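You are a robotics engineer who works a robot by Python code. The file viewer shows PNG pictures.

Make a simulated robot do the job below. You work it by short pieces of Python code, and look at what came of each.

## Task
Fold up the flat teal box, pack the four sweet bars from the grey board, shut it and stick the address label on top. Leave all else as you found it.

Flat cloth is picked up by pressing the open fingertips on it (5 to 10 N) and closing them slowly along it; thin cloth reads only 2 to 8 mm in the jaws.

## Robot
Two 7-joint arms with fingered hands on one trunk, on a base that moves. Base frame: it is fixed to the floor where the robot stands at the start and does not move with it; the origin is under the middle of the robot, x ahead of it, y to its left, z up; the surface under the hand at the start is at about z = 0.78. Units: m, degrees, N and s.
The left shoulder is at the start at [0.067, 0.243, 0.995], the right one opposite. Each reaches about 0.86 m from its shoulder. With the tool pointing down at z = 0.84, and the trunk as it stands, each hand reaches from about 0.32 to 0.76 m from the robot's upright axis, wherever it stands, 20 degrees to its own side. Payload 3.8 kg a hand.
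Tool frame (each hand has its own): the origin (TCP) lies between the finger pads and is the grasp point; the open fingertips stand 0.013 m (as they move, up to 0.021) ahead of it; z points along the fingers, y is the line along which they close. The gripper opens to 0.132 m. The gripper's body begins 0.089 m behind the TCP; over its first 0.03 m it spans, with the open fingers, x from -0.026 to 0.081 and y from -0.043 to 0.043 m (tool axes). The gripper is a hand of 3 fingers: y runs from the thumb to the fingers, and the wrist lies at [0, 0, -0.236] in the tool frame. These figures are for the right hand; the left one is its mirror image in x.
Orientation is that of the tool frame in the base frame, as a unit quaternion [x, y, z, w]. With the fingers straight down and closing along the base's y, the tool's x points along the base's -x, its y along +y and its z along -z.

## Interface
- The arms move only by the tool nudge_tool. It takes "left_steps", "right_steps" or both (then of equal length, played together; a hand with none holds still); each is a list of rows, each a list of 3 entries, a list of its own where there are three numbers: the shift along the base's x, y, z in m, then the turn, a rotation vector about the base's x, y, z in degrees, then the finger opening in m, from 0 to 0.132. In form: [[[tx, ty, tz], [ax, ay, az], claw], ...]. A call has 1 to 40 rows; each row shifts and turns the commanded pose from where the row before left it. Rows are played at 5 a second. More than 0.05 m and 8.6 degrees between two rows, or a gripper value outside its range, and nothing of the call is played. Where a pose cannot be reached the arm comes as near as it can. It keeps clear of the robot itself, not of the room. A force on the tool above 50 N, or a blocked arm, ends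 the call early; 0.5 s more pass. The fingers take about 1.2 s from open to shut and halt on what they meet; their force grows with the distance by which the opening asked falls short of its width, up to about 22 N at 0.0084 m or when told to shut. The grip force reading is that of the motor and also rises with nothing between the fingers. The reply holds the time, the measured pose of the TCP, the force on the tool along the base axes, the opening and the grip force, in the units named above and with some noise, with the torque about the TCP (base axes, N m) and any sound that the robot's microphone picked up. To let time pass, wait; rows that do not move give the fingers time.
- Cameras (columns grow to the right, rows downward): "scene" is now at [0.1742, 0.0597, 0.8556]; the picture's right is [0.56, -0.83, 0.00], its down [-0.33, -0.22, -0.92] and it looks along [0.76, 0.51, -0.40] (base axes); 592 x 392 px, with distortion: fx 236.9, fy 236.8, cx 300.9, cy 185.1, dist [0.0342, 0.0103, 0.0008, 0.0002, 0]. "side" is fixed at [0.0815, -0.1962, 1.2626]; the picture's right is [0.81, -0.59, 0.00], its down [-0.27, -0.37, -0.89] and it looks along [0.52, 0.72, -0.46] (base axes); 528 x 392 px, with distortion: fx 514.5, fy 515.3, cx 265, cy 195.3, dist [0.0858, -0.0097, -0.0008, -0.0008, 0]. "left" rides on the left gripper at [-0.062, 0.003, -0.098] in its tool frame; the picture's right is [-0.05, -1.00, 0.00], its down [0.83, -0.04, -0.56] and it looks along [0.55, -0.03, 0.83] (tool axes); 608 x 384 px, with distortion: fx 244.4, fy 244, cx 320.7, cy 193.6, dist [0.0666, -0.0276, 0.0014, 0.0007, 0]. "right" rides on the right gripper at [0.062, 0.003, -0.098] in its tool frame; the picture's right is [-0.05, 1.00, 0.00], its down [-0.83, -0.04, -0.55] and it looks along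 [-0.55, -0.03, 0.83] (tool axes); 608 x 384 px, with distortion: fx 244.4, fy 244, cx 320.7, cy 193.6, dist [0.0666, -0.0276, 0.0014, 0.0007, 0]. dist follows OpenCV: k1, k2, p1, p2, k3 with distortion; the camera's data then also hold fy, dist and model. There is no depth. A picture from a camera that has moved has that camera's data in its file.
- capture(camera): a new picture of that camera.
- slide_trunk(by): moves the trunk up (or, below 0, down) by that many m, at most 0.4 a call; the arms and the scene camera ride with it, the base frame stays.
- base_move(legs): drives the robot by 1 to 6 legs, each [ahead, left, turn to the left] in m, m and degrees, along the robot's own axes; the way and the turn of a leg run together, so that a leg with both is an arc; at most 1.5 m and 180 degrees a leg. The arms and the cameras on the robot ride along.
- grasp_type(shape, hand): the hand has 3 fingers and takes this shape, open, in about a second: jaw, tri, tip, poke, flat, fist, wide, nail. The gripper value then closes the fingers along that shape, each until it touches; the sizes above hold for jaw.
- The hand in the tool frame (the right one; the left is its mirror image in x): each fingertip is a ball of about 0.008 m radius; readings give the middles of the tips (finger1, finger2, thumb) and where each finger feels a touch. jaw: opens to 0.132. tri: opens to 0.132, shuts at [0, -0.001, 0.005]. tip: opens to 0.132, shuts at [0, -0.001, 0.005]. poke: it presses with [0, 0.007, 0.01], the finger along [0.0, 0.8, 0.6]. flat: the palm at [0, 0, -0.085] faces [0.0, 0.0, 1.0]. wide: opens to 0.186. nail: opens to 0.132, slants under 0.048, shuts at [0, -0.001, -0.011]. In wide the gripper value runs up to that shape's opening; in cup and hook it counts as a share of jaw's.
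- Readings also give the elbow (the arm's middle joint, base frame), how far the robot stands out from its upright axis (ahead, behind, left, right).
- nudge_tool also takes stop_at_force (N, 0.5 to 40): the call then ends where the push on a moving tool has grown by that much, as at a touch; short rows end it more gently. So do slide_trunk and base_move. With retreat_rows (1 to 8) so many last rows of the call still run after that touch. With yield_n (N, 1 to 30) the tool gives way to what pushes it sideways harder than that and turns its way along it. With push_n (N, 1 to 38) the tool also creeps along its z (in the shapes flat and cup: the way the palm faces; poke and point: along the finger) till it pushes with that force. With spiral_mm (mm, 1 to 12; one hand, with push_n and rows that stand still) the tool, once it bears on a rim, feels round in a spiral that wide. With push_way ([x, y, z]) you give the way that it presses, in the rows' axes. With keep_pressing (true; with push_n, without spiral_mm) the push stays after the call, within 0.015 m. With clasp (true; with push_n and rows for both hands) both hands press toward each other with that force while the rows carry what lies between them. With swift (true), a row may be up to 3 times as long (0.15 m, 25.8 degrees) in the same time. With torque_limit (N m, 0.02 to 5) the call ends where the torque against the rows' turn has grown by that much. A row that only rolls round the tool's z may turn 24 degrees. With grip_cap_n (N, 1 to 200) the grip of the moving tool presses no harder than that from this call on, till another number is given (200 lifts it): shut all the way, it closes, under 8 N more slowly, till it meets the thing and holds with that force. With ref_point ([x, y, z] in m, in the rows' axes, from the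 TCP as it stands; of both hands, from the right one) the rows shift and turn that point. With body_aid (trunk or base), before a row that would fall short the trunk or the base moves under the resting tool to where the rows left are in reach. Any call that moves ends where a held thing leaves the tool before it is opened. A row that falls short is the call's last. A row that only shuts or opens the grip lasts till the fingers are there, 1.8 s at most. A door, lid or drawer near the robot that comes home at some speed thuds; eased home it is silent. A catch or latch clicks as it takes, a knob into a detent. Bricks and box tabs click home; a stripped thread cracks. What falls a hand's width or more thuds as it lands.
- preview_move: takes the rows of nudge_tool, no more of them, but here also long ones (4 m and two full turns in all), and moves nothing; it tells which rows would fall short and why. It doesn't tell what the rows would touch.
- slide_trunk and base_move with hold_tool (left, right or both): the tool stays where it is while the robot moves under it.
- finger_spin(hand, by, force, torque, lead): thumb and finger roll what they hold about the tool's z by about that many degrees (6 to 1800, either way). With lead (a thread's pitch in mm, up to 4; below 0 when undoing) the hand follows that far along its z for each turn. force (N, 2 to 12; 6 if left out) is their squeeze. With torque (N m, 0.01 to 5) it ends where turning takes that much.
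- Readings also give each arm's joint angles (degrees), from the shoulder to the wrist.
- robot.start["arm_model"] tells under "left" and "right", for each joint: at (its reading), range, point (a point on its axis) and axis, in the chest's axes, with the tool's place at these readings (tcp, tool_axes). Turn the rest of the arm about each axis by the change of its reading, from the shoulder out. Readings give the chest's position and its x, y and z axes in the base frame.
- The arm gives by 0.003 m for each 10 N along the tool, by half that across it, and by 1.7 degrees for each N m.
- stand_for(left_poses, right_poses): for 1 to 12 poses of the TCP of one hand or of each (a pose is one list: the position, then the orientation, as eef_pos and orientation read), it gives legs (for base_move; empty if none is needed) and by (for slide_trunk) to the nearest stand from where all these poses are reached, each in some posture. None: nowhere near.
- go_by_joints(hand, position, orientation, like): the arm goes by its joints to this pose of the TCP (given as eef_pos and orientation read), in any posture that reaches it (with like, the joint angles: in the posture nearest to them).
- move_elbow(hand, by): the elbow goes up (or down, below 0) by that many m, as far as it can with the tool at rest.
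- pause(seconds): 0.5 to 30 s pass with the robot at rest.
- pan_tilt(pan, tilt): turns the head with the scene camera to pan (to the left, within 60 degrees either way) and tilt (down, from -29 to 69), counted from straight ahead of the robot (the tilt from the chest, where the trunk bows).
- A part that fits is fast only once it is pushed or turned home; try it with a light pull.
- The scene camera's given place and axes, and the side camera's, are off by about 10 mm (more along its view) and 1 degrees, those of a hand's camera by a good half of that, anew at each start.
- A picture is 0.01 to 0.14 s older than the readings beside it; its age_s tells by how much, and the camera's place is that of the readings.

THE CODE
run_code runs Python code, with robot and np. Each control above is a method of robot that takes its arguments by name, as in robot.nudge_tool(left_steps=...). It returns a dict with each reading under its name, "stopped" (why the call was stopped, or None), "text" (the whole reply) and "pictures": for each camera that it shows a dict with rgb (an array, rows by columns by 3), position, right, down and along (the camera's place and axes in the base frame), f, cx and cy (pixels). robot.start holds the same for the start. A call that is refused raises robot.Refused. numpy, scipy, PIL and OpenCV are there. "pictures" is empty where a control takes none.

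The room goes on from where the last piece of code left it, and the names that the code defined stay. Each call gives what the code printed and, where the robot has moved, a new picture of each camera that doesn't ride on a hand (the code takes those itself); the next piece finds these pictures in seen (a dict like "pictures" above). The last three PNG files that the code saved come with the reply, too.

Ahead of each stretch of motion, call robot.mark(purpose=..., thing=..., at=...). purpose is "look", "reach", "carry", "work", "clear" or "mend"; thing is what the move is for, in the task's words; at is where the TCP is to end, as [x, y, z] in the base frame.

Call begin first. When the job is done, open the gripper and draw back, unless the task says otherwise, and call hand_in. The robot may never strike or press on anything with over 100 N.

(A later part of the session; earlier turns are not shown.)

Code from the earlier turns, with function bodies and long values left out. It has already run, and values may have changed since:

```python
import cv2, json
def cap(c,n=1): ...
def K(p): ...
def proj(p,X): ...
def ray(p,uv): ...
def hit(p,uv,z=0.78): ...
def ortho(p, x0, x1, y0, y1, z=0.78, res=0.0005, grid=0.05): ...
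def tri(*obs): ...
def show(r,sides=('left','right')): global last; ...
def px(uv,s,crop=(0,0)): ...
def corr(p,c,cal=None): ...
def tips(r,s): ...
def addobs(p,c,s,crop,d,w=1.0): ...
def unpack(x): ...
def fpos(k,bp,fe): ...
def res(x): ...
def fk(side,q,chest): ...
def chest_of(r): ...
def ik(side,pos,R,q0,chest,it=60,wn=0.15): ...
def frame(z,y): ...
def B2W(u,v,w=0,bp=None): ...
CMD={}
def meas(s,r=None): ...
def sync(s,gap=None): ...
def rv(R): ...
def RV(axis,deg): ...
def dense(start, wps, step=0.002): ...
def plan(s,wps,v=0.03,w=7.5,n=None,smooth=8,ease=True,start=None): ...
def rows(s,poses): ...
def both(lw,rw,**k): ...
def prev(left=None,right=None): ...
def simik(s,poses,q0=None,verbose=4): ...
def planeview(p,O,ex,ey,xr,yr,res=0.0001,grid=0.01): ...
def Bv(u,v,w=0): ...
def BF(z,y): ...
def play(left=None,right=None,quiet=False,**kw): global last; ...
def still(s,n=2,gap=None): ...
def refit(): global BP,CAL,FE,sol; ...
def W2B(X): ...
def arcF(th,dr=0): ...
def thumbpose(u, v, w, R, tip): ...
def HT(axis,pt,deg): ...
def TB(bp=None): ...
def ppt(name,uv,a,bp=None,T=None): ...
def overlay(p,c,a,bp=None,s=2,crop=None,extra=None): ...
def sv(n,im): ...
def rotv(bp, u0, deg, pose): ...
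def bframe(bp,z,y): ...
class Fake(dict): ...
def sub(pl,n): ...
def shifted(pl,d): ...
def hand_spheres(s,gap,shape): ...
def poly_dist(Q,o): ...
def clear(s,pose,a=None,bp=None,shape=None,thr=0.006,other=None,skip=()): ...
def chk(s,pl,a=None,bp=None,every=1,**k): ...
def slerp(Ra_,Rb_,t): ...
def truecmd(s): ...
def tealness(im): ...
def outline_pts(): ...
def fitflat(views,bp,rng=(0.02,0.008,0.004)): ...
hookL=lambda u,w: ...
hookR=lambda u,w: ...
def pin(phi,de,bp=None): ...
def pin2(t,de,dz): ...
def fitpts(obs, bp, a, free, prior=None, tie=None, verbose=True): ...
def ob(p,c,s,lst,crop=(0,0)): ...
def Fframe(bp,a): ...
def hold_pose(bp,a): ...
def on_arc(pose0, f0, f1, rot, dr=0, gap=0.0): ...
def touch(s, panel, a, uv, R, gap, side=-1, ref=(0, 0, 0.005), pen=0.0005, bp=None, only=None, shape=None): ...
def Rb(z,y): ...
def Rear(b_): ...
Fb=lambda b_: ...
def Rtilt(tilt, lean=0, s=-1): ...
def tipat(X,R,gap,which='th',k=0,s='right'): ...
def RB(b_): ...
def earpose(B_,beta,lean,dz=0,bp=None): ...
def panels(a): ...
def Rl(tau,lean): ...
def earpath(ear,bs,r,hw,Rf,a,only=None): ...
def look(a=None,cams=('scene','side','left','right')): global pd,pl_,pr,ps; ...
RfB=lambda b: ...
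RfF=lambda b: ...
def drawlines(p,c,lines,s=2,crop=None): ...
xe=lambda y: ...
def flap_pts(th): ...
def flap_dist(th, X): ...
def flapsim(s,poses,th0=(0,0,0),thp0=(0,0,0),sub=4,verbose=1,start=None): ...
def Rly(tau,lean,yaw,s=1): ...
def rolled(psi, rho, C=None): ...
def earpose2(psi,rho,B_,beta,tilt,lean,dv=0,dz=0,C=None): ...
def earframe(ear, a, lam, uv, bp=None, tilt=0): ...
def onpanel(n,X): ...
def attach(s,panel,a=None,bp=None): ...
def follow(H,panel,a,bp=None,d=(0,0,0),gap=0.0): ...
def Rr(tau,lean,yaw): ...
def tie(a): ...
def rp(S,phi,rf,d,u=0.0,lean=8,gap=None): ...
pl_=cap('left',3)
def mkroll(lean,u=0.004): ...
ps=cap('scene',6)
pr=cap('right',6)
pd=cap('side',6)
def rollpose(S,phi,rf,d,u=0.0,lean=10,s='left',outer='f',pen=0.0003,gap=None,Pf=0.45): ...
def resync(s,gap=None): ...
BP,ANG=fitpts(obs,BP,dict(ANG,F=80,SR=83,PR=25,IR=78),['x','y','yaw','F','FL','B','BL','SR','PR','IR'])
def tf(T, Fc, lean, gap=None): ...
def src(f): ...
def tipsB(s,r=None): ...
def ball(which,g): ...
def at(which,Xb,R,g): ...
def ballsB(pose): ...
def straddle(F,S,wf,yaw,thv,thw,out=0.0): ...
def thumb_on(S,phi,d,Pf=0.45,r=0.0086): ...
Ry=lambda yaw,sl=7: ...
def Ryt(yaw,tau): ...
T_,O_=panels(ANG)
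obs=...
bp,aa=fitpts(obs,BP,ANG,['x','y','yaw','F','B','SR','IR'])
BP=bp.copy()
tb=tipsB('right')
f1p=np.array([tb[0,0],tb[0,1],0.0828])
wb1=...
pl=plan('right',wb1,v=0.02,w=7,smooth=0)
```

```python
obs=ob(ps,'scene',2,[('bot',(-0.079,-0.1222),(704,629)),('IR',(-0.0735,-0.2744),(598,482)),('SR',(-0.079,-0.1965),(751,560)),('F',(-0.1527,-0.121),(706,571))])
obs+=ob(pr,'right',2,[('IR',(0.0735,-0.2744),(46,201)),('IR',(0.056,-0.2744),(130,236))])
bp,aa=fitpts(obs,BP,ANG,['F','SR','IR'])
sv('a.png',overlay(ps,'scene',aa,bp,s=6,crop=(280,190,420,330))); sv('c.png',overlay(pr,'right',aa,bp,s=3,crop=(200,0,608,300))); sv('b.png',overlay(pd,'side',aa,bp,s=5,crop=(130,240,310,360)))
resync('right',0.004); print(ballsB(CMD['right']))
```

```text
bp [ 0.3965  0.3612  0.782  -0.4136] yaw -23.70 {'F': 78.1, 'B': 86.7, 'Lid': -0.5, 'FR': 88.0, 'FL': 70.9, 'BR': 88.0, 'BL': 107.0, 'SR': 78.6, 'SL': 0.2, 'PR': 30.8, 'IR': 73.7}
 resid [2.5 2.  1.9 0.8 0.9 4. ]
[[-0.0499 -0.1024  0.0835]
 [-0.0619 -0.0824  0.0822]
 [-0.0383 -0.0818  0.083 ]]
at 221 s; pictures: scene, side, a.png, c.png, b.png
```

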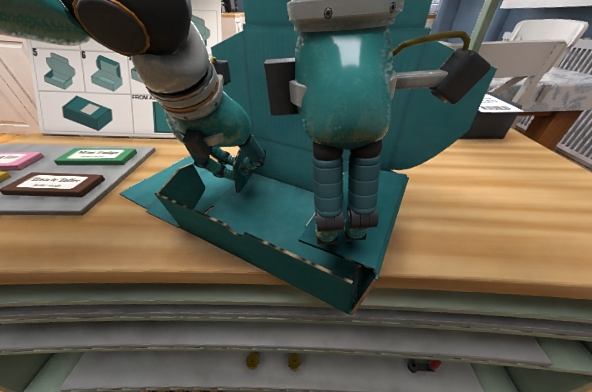

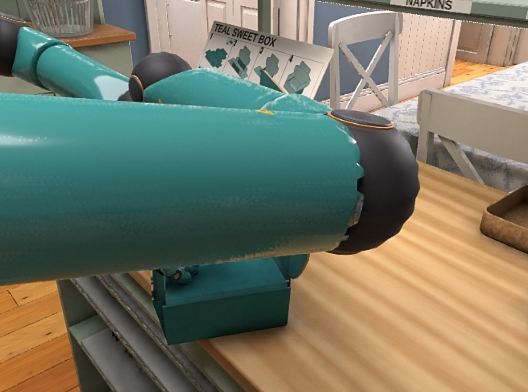

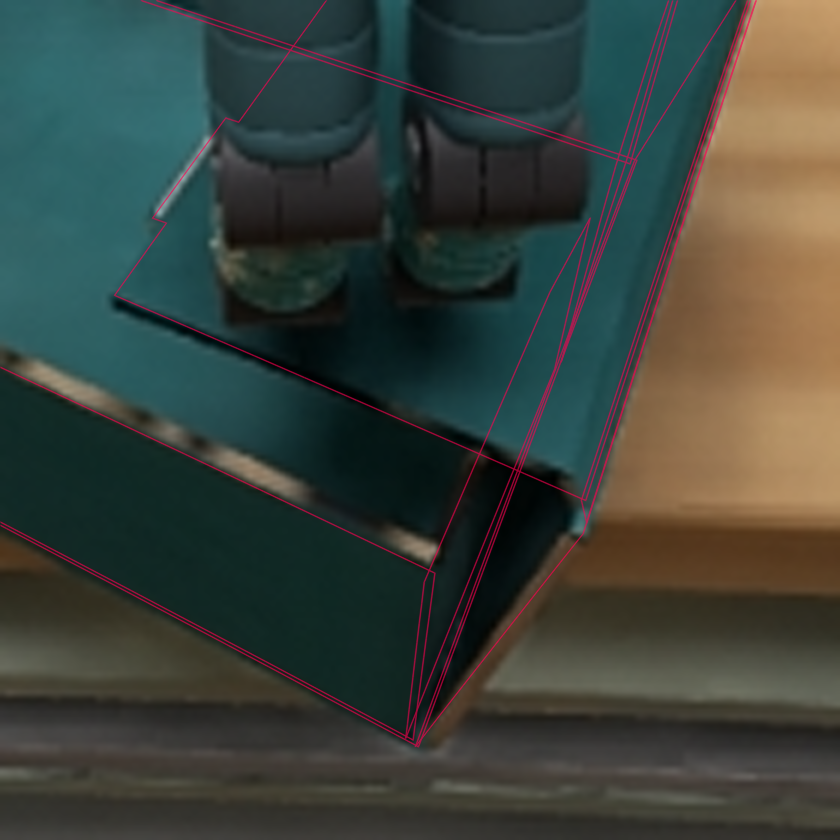

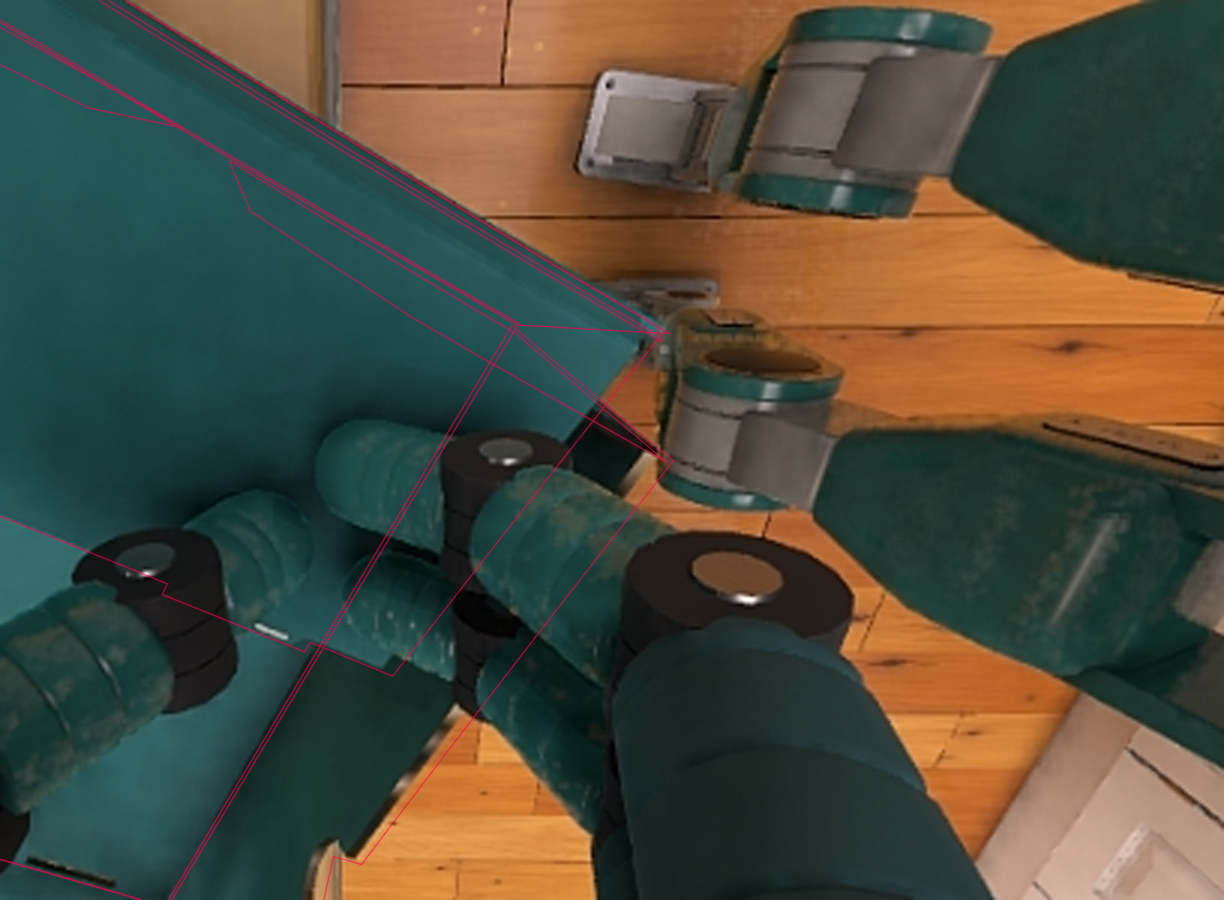

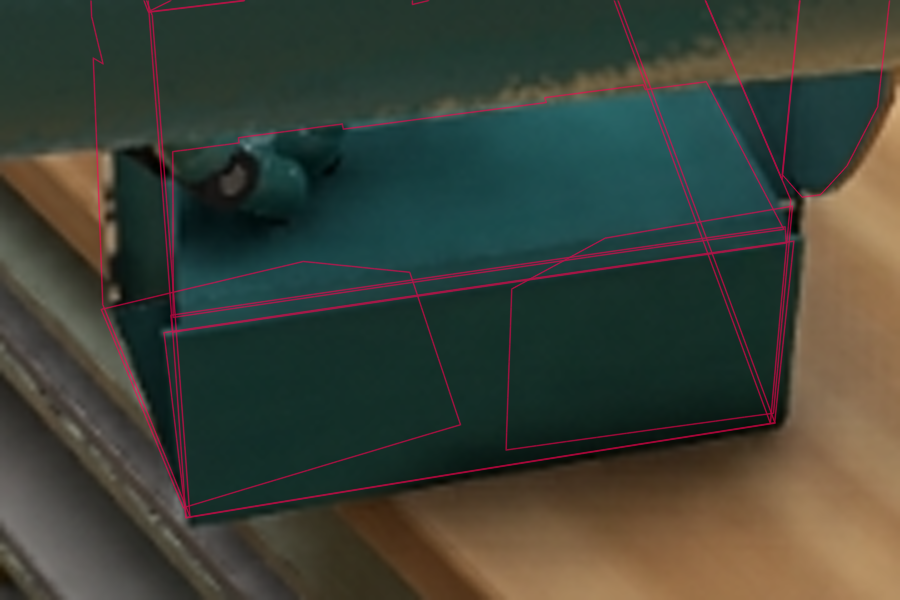

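```python
ANG.update(aa)
def thumbfix(T,yaw,l,wf):
    a=np.radians(yaw-90); e=np.array([np.cos(a),np.sin(a),0]); T=np.array(T,float); M=T-e*l; M[2]=wf
    y=Bv(*(M-T)); x=Bv(np.sin(a),-np.cos(a),0); g=np.linalg.norm(y)-0.0166; y/=np.linalg.norm(y)
    return at('th',T,np.array([x,y,np.cross(x,y)]).T,max(g,0))
T0=np.array([-0.041,-0.0825,0.0778])
wc=[thumbfix(T0+[0.0015,0,0.0012],126,0.0215,0.0825),thumbfix(T0,131,0.032,0.085),thumbfix(T0,135,0.048,0.089),thumbfix(T0,136,0.065,0.090),thumbfix(T0,136,0.077,0.084),thumbfix(T0,136,0.0785,0.070),thumbfix(T0,136,0.075,0.056),thumbfix(T0,136,0.069,0.045)]
for p in wc: print(ballsB(p).round(4).tolist(),round(p[2],3))
pl=[]; s0=CMD['right']
for p,n in zip(wc,(2,2,2,2,2,2,2,2)):
    pl+=plan('right',[p],start=s0,n=n,smooth=0,ease=False,v=0.03,w=8); s0=p
print(len(pl)); prev(right=pl)
chk('right',pl,ANG,other=CMD['left'],thr=0.004,every=1)
```

```text
[[-0.0501, -0.1047, 0.082], [-0.0638, -0.0857, 0.082], [-0.0395, -0.0825, 0.079]] 0.005
[[-0.0576, -0.1124, 0.0845], [-0.0729, -0.0947, 0.0845], [-0.041, -0.0825, 0.0778]] 0.016
[[-0.0667, -0.1248, 0.0885], [-0.0833, -0.1082, 0.0885], [-0.041, -0.0825, 0.0778]] 0.033
[[-0.0778, -0.1375, 0.0895], [-0.0946, -0.1212, 0.0895], [-0.041, -0.0825, 0.0778]] 0.05
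[[-0.0861, -0.146, 0.0835], [-0.1029, -0.1298, 0.0835], [-0.041, -0.0825, 0.0778]] 0.061
[[-0.0871, -0.1471, 0.0695], [-0.1039, -0.1308, 0.0695], [-0.041, -0.0825, 0.0778]] 0.062
[[-0.0846, -0.1445, 0.0555], [-0.1014, -0.1282, 0.0555], [-0.041, -0.0825, 0.0778]] 0.062
[[-0.0804, -0.1401, 0.0445], [-0.0972, -0.1239, 0.0445], [-0.041, -0.0825, 0.0778]] 0.06
16
PREVIEW: every row is in reach
right fingertips at the last pose, as now bent (base frame): [[0.293, 0.276, 0.84], [0.282, 0.297, 0.839], [0.303, 0.293, 0.848]]
  r 0 ['IR:thtip0 -4']
  r 1 ['IR:thtip0 -6']
  r 2 ['IR:thtip0 -6']
  r 3 ['IR:thtip0 -7']
  r 4 ['FR:f1tip0 4', 'IR:thtip0 -7']
  r 5 ['IR:thtip0 -7']
  r 6 ['IR:thtip0 -7']
  r 7 ['PR:f1tip0 4', 'IR:thtip0 -7']
  r 8 ['PR:f1tip0 3', 'IR:thtip0 -7']
  r 9 ['IR:thtip0 -7']
  r 10 ['SR:f1tip0 4', 'IR:thtip0 -7']
  r 11 ['SR:f1tip0 4', 'IR:thtip0 -7']
  r 12 ['SR:f1tip0 3', 'IR:thtip0 -7']
  r 13 ['F:f2tip0 3', 'FR:f2tip0 3', 'SR:f1tip0 2', 'IR:thtip0 -7']
  r 14 ['F:f2tip0 2', 'FR:f2tip0 2', 'SR:f1tip0 1', 'IR:thtip0 -7']
  r 15 ['F:f2tip0 -0', 'FR:f2tip0 -0', 'SR:f1tip0 -1', 'IR:thtip0 -7']
at 221 s; pictures: scene, side
```

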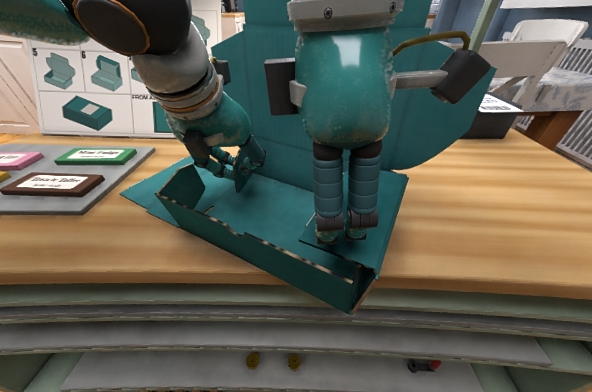

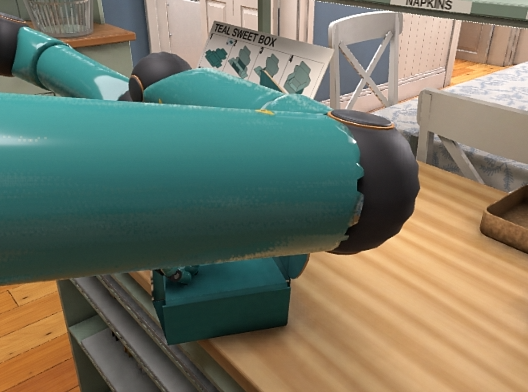

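```python
T0=np.array([-0.041,-0.0825,0.0788])
wc=[thumbfix(T0+[0.0015,0,0.0008],126,0.0215,0.083),thumbfix(T0,131,0.032,0.0865),thumbfix(T0,135,0.048,0.090),thumbfix(T0,136,0.066,0.091),thumbfix(T0,136,0.078,0.084),thumbfix(T0,136,0.080,0.070),thumbfix(T0,136,0.077,0.056),thumbfix(T0,136,0.072,0.045)]
pl=[]; s0=CMD['right']
for p,n in zip(wc,(2,2,2,2,2,2,2,2)):
    pl+=plan('right',[p],start=s0,n=n,smooth=0,ease=False,v=0.03,w=8); s0=p
robot.mark(purpose='reach',thing='teal box, front right corner',at=[float(x) for x in pl[-1][0]])
r=play(right=pl+[pl[-1]]*2)
print(tipsB('right'))
look(ANG)
```

```text
t 224.5 stopped None
right pos [0.2918, 0.2891, 0.8468] q [0.809, -0.546, 0.12, -0.181] F [-0.3, -0.3, 0.5] gap 0.0648 grip 0.1 jaw J [75.7, 39.7, -81.2, 135.3, -139.2, 89.2, 89.5]
  >> left_mean force: [0.17, 0.46, 1.31]
  >> left_touch: [[-0.0113, 0.0024, 0.0054], [0.0121, 0.0033, 0.005], [-0.0001, -0.0009, 0.0034]]
  >> right_mean force: [-0.12, -0.06, 1.24]
  >> right_touch: [-, -, [0.001, -0.0379, 0.0107]]
  >> right joints allow a turn about the tool's z of: [120.0, -350.0]
  >> stops so far: 1
[[-0.082  -0.1417  0.0421]
 [-0.0998 -0.1239  0.0427]
 [-0.0389 -0.0797  0.0792]]
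at 225 s; pictures: scene, side, a.png, c.png, b.png
```

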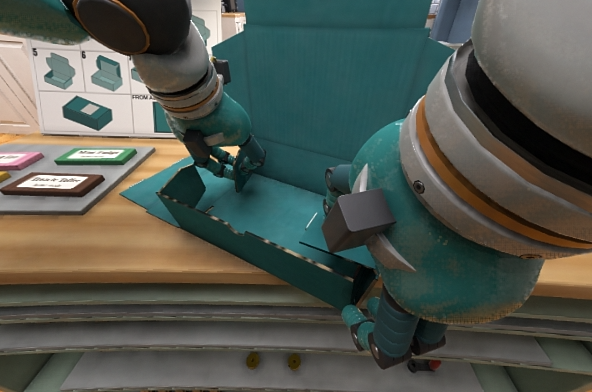

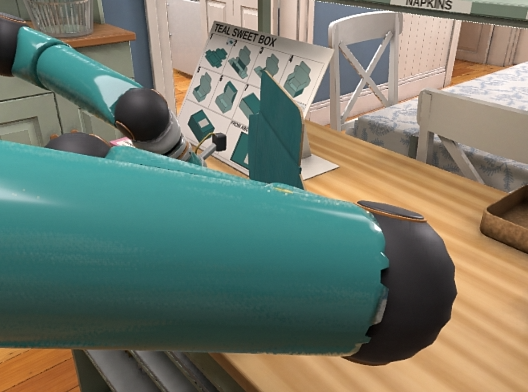

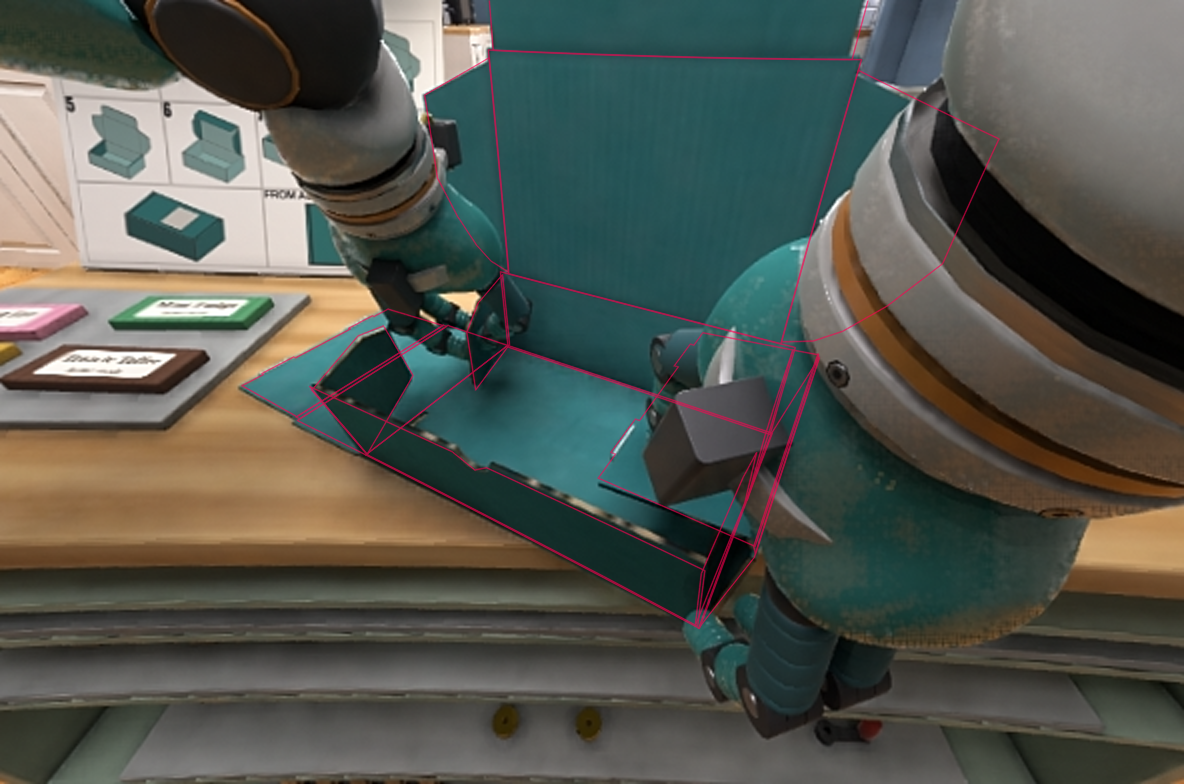

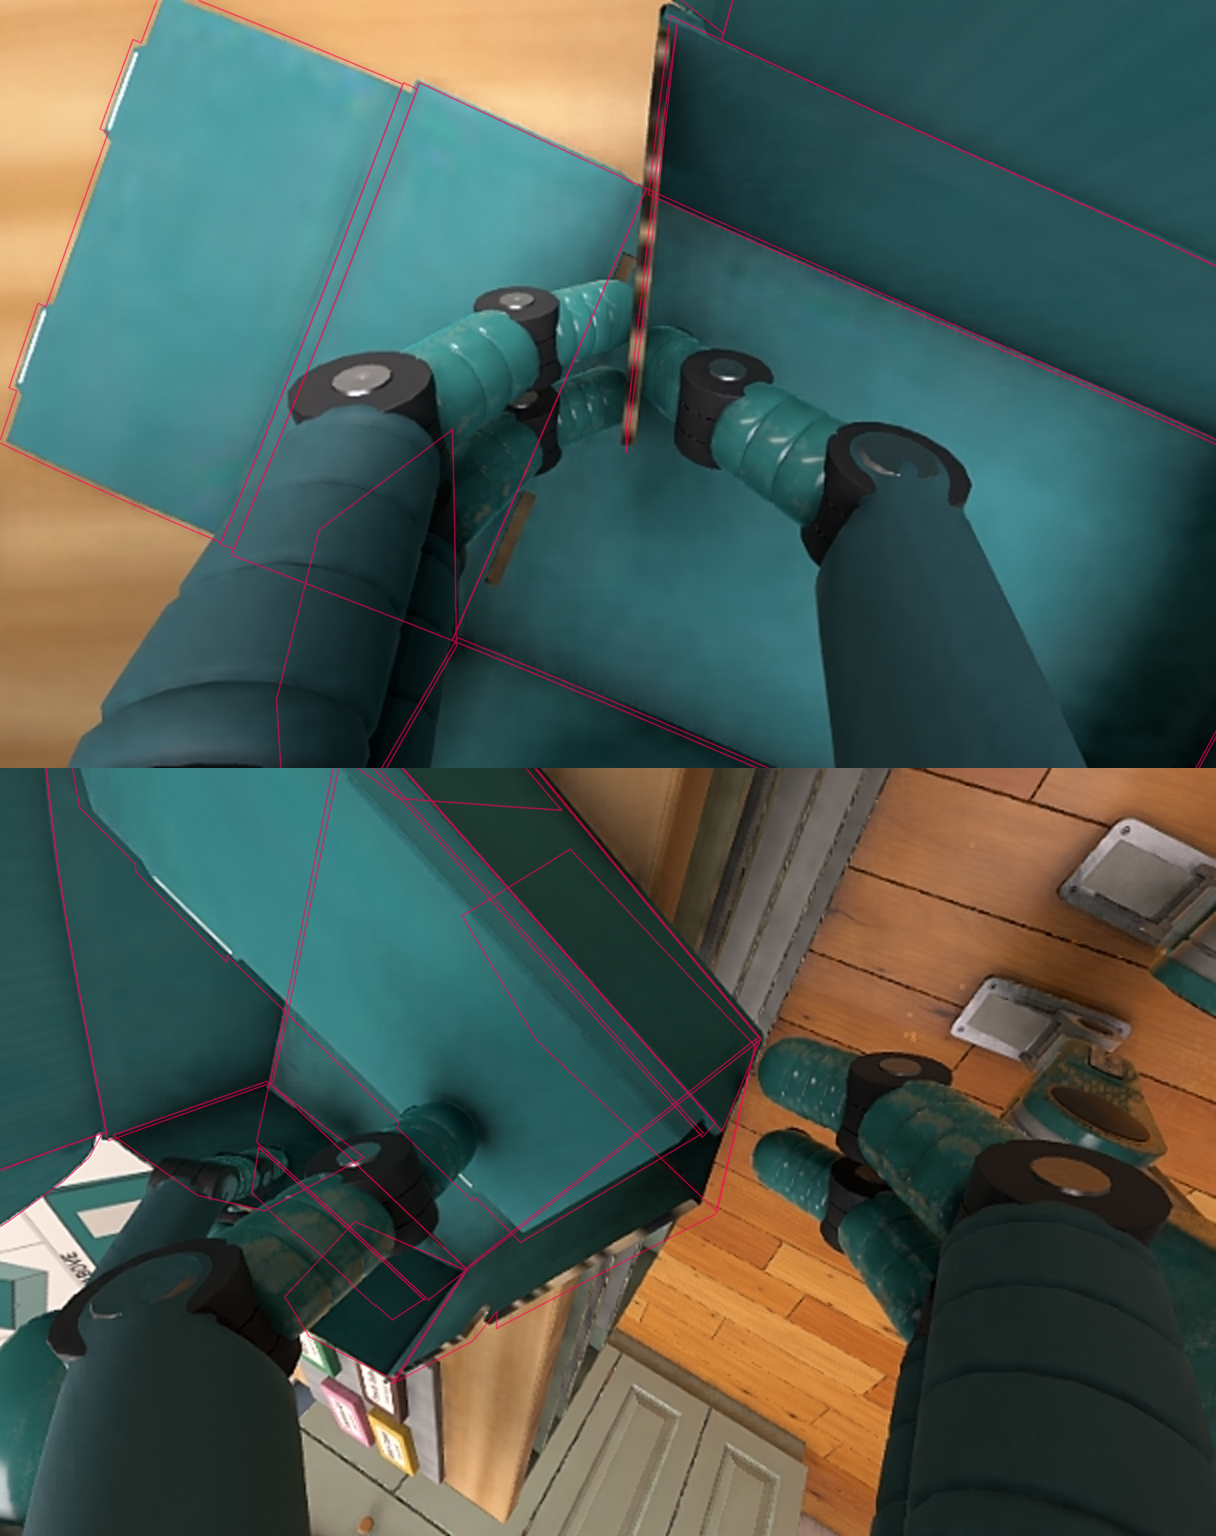

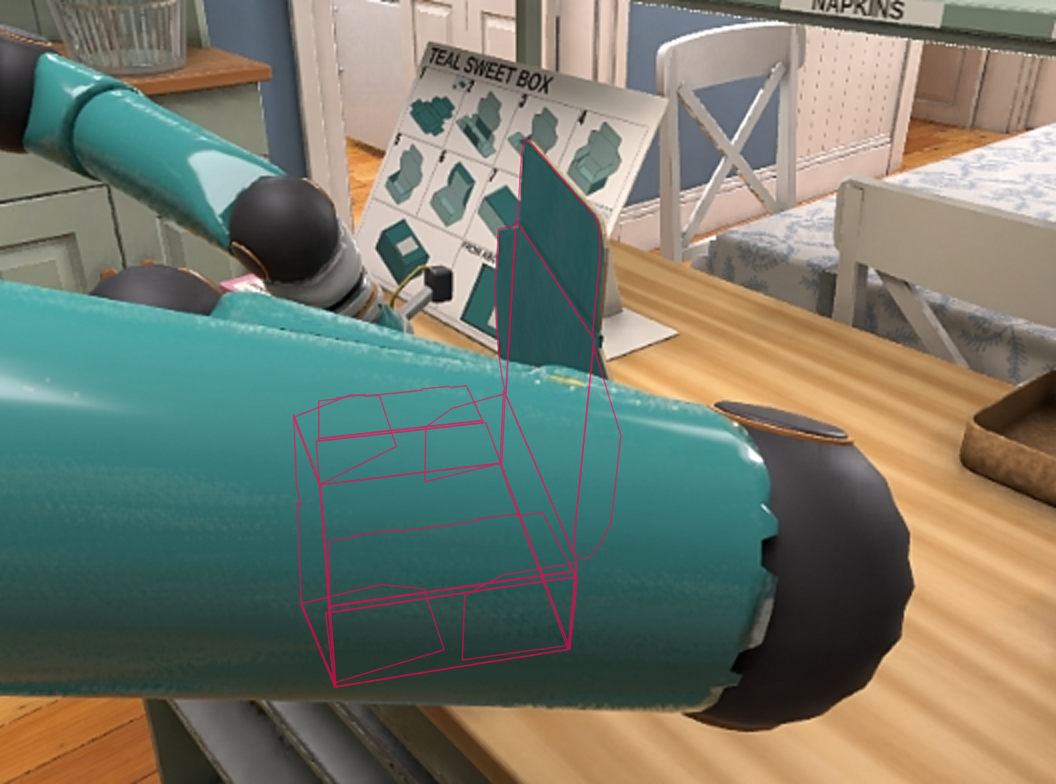

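```python
wd=[straddle(82,80,0.046,137,-0.083,0.080),straddle(86,85,0.047,136,-0.084,0.081),straddle(89,90,0.047,136,-0.085,0.080),straddle(89,90,0.045,136,*thumb_on(89.5,112,0.036)),straddle(89,90,0.042,137,*thumb_on(89.5,126,0.038)),straddle(89,90,0.035,139,*thumb_on(89.5,145,0.041))]
for p in wd: print(ballsB(p).round(4).tolist(),round(p[2],3))
pl=[]; s0=CMD['right']
for p,n in zip(wd,(2,2,2,2,2,3)):
    pl+=plan('right',[p],start=s0,n=n,smooth=0,ease=False,v=0.03,w=8); s0=p
prev(right=pl)
robot.mark(purpose='work',thing='teal box, right inner wall',at=[float(x) for x in pl[-1][0]])
r=play(right=pl+[pl[-1]]*2,stop_at_force=14)
print(tipsB('right'))
ANG.update(F=88,SR=89,PR=65,IR=80)
look(ANG,cams=())
```

```text
[[-0.077, -0.1389, 0.046], [-0.0941, -0.123, 0.046], [-0.041, -0.0832, 0.0804]] 0.057
[[-0.0741, -0.1349, 0.047], [-0.0909, -0.1187, 0.047], [-0.0413, -0.0842, 0.0814]] 0.052
[[-0.0716, -0.1308, 0.047], [-0.0884, -0.1145, 0.047], [-0.0438, -0.0852, 0.0804]] 0.045
[[-0.0716, -0.1308, 0.045], [-0.0884, -0.1145, 0.045], [-0.0417, -0.0831, 0.0713]] 0.044
[[-0.0712, -0.1308, 0.042], [-0.0883, -0.1148, 0.042], [-0.0431, -0.0835, 0.0611]] 0.04
[[-0.0706, -0.1308, 0.035], [-0.0882, -0.1154, 0.035], [-0.0491, -0.0882, 0.0472]] 0.031
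PREVIEW: every row is in reach
right fingertips at the last pose, as now bent (base frame): [[0.265, 0.263, 0.812], [0.255, 0.285, 0.812], [0.332, 0.307, 0.834]]
t 228.0 stopped None
right pos [0.2931, 0.2893, 0.8286] q [0.836, -0.535, 0.066, -0.105] F [-2.2, -2.1, 6.7] gap 0.0313 grip 6.9 jaw J [77.4, 38.9, -79.6, 126.6, -125.3, 84.8, 80.0]
  >> left_mean force: [2.36, 1.04, 2.01]
  >> left_touch: [[-0.011, 0.0028, 0.0048], [0.0123, 0.0017, 0.0051], [-0.0003, -0.0006, 0.003]]
  >> right_mean force: [-1.15, -2.64, 6.08]
  >> right_touch: [[0.0066, 0.0183, 0.0071], [-0.0076, 0.0154, 0.0038], [0.0038, -0.0175, 0.005]]
  >> right joints allow a turn about the tool's z of: [120.0, -340.0]
  >> stops so far: 1
[[-0.0713 -0.1314  0.0369]
 [-0.0869 -0.1121  0.0376]
 [-0.0521 -0.09    0.0485]]
at 228 s; pictures: scene, side, a.png, c.png
```

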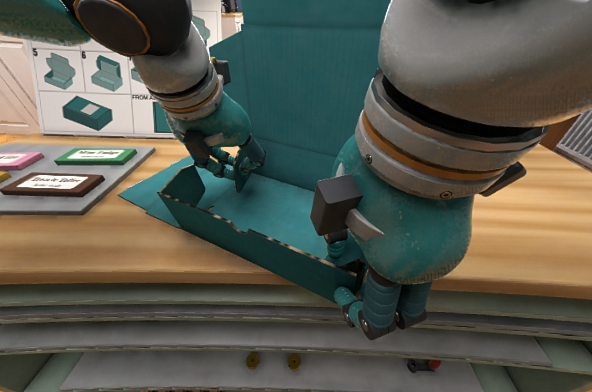

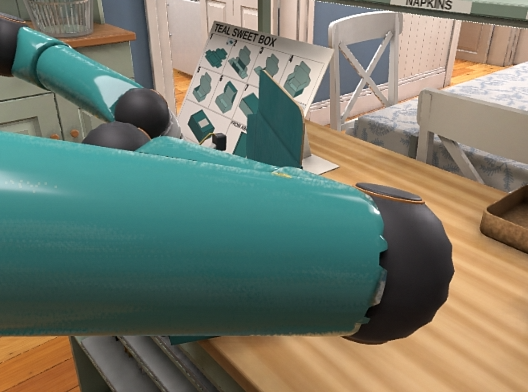

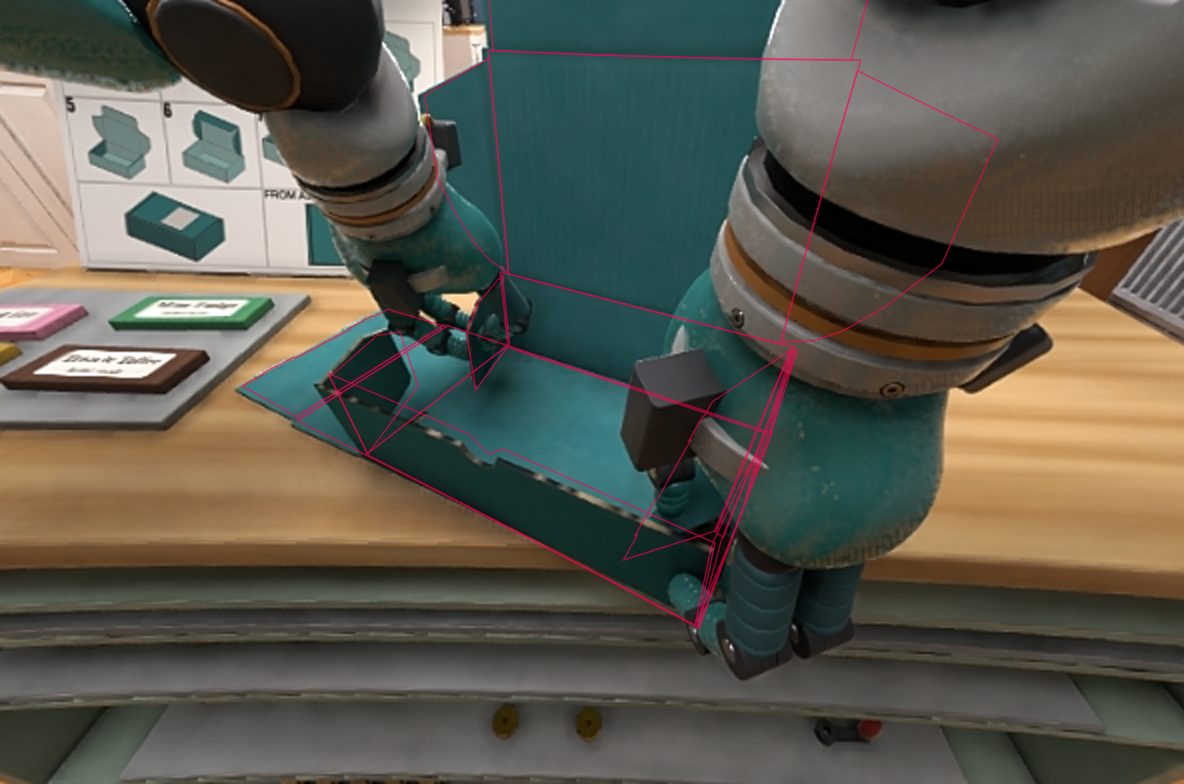

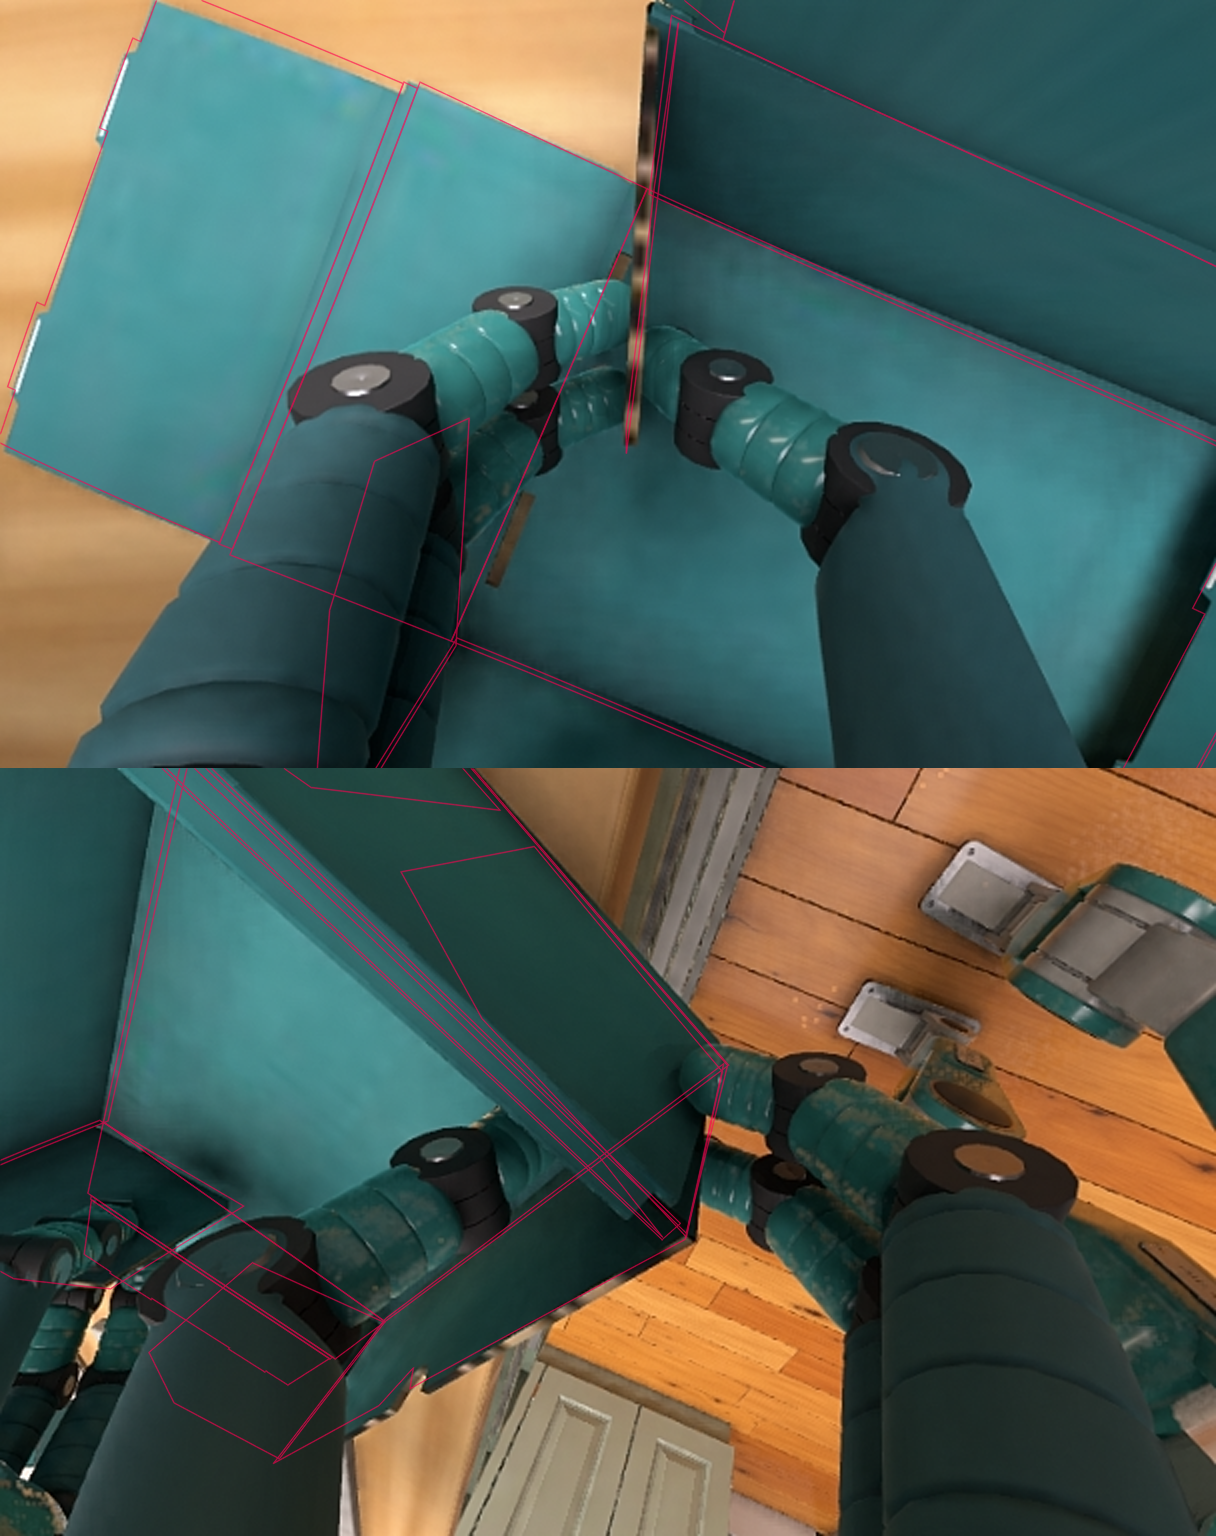

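```python
we=[straddle(89,90,0.032,141,-0.096,0.040),straddle(89,90,0.029,144,-0.103,0.034),straddle(89,90,0.027,146,-0.1085,0.031)]
for p in we: print(ballsB(p).round(4).tolist(),round(p[2],3))
pl=[]; s0=CMD['right']
for p,n in zip(we,(2,2,2)):
    pl+=plan('right',[p],start=s0,n=n,smooth=0,ease=False,v=0.03,w=8); s0=p
robot.mark(purpose='work',thing='teal box, right inner wall',at=[float(x) for x in pl[-1][0]])
r=play(right=pl+[pl[-1]]*3,stop_at_force=16)
print(tipsB('right'))
ANG.update(F=87,SR=90,PR=85,IR=90)
look(ANG,cams=())
```

```text
[[-0.07, -0.1308, 0.032], [-0.0882, -0.1161, 0.032], [-0.0569, -0.0961, 0.0405]] 0.02
[[-0.0692, -0.1308, 0.029], [-0.0881, -0.117, 0.029], [-0.0635, -0.1031, 0.0345]] 0.01
[[-0.0687, -0.1308, 0.027], [-0.0881, -0.1177, 0.027], [-0.0678, -0.1086, 0.0315]] 0.003
t 230.0 stopped stopped in row 7 (right hand): the force on the tool changed by as much as was asked; the commanded pose now lies on the row's line, as far along as the tool got
right pos [0.2872, 0.2852, 0.8265] q [0.867, -0.487, 0.054, -0.092] F [-1.0, 0.6, 2.0] gap 0.0239 grip 21.8 jaw J [77.9, 39.7, -80.3, 126.6, -123.1, 83.1, 73.1]
  >> left_touch: [[-0.011, 0.0016, 0.0054], [0.012, 0.0033, 0.0047], [-0.0004, -0.0011, 0.002]]
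  >> right_touch: [[0.0079, 0.0129, 0.007], [-0.0069, 0.0083, 0.0025], [0.0031, -0.0125, 0.0038]]
  >> right joints allow a turn about the tool's z of: [130.0, -330.0]
  >> stops so far: 1
  >> stopped in row 7 (right hand): the force on the tool changed by as much as was asked; the commanded pose now lies on the row's line, as far along as the tool got
[[-0.0688 -0.133   0.0368]
 [-0.0855 -0.1146  0.0402]
 [-0.0588 -0.0988  0.0461]]
at 230 s; pictures: scene, side, a.png, c.png
```

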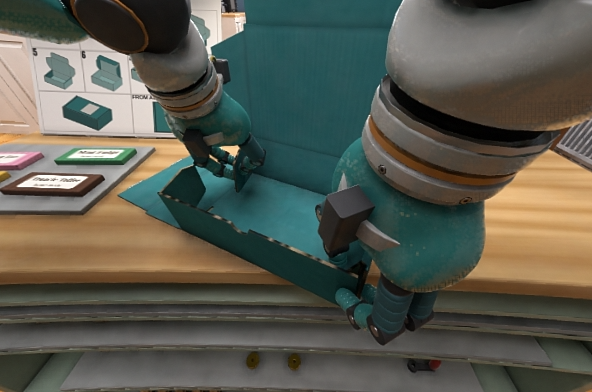

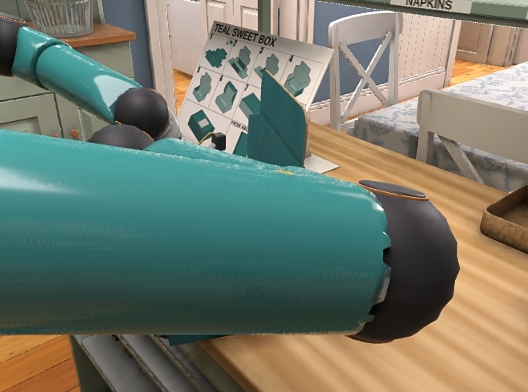

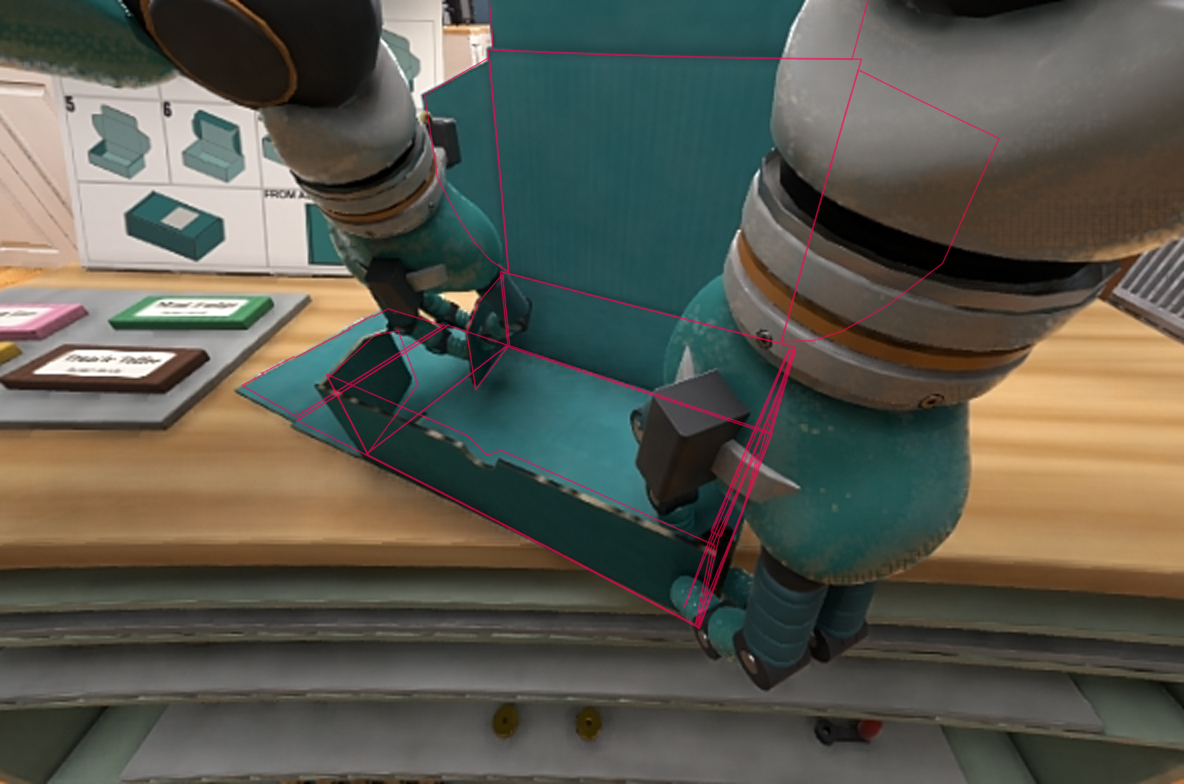

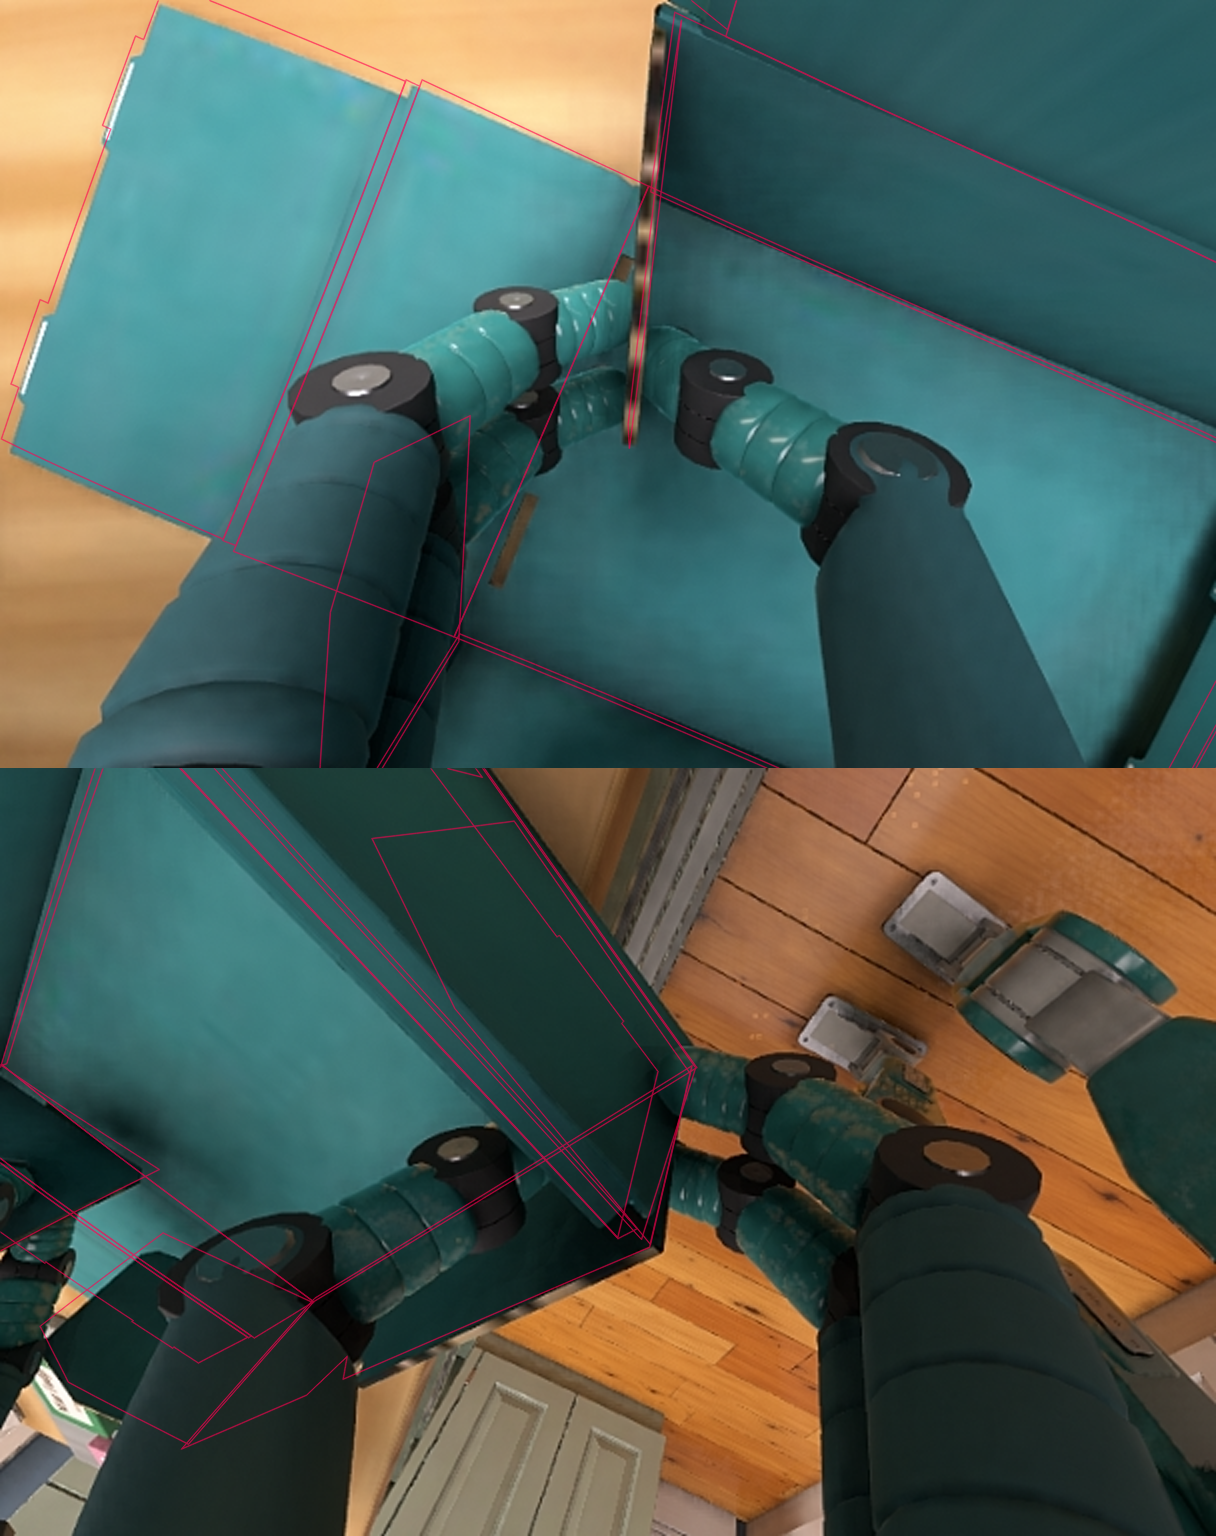

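```python
from PIL import Image
def enh(p,crop,s,gam=0.55,gain=1.3):
    im=np.asarray(p['rgb'])[crop[1]:crop[3],crop[0]:crop[2]].astype(np.float32)/255
    im=np.clip(gain*im**gam-0.12,0,1)
    return cv2.resize((im*255).astype(np.uint8),None,fx=s,fy=s,interpolation=cv2.INTER_CUBIC)
pr=cap('right',8); ps=cap('scene',8); pl_=cap('left',8)
sv('a.png',enh(pr,(200,90,400,290),5)); sv('b.png',enh(ps,(300,210,400,330),8)); sv('c.png',enh(pl_,(500,220,608,384),6))
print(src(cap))
```

```text
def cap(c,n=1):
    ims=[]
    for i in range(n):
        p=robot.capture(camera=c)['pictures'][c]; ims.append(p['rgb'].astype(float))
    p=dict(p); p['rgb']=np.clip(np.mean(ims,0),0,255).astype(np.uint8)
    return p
at 230 s; pictures: a.png, b.png, c.png
```

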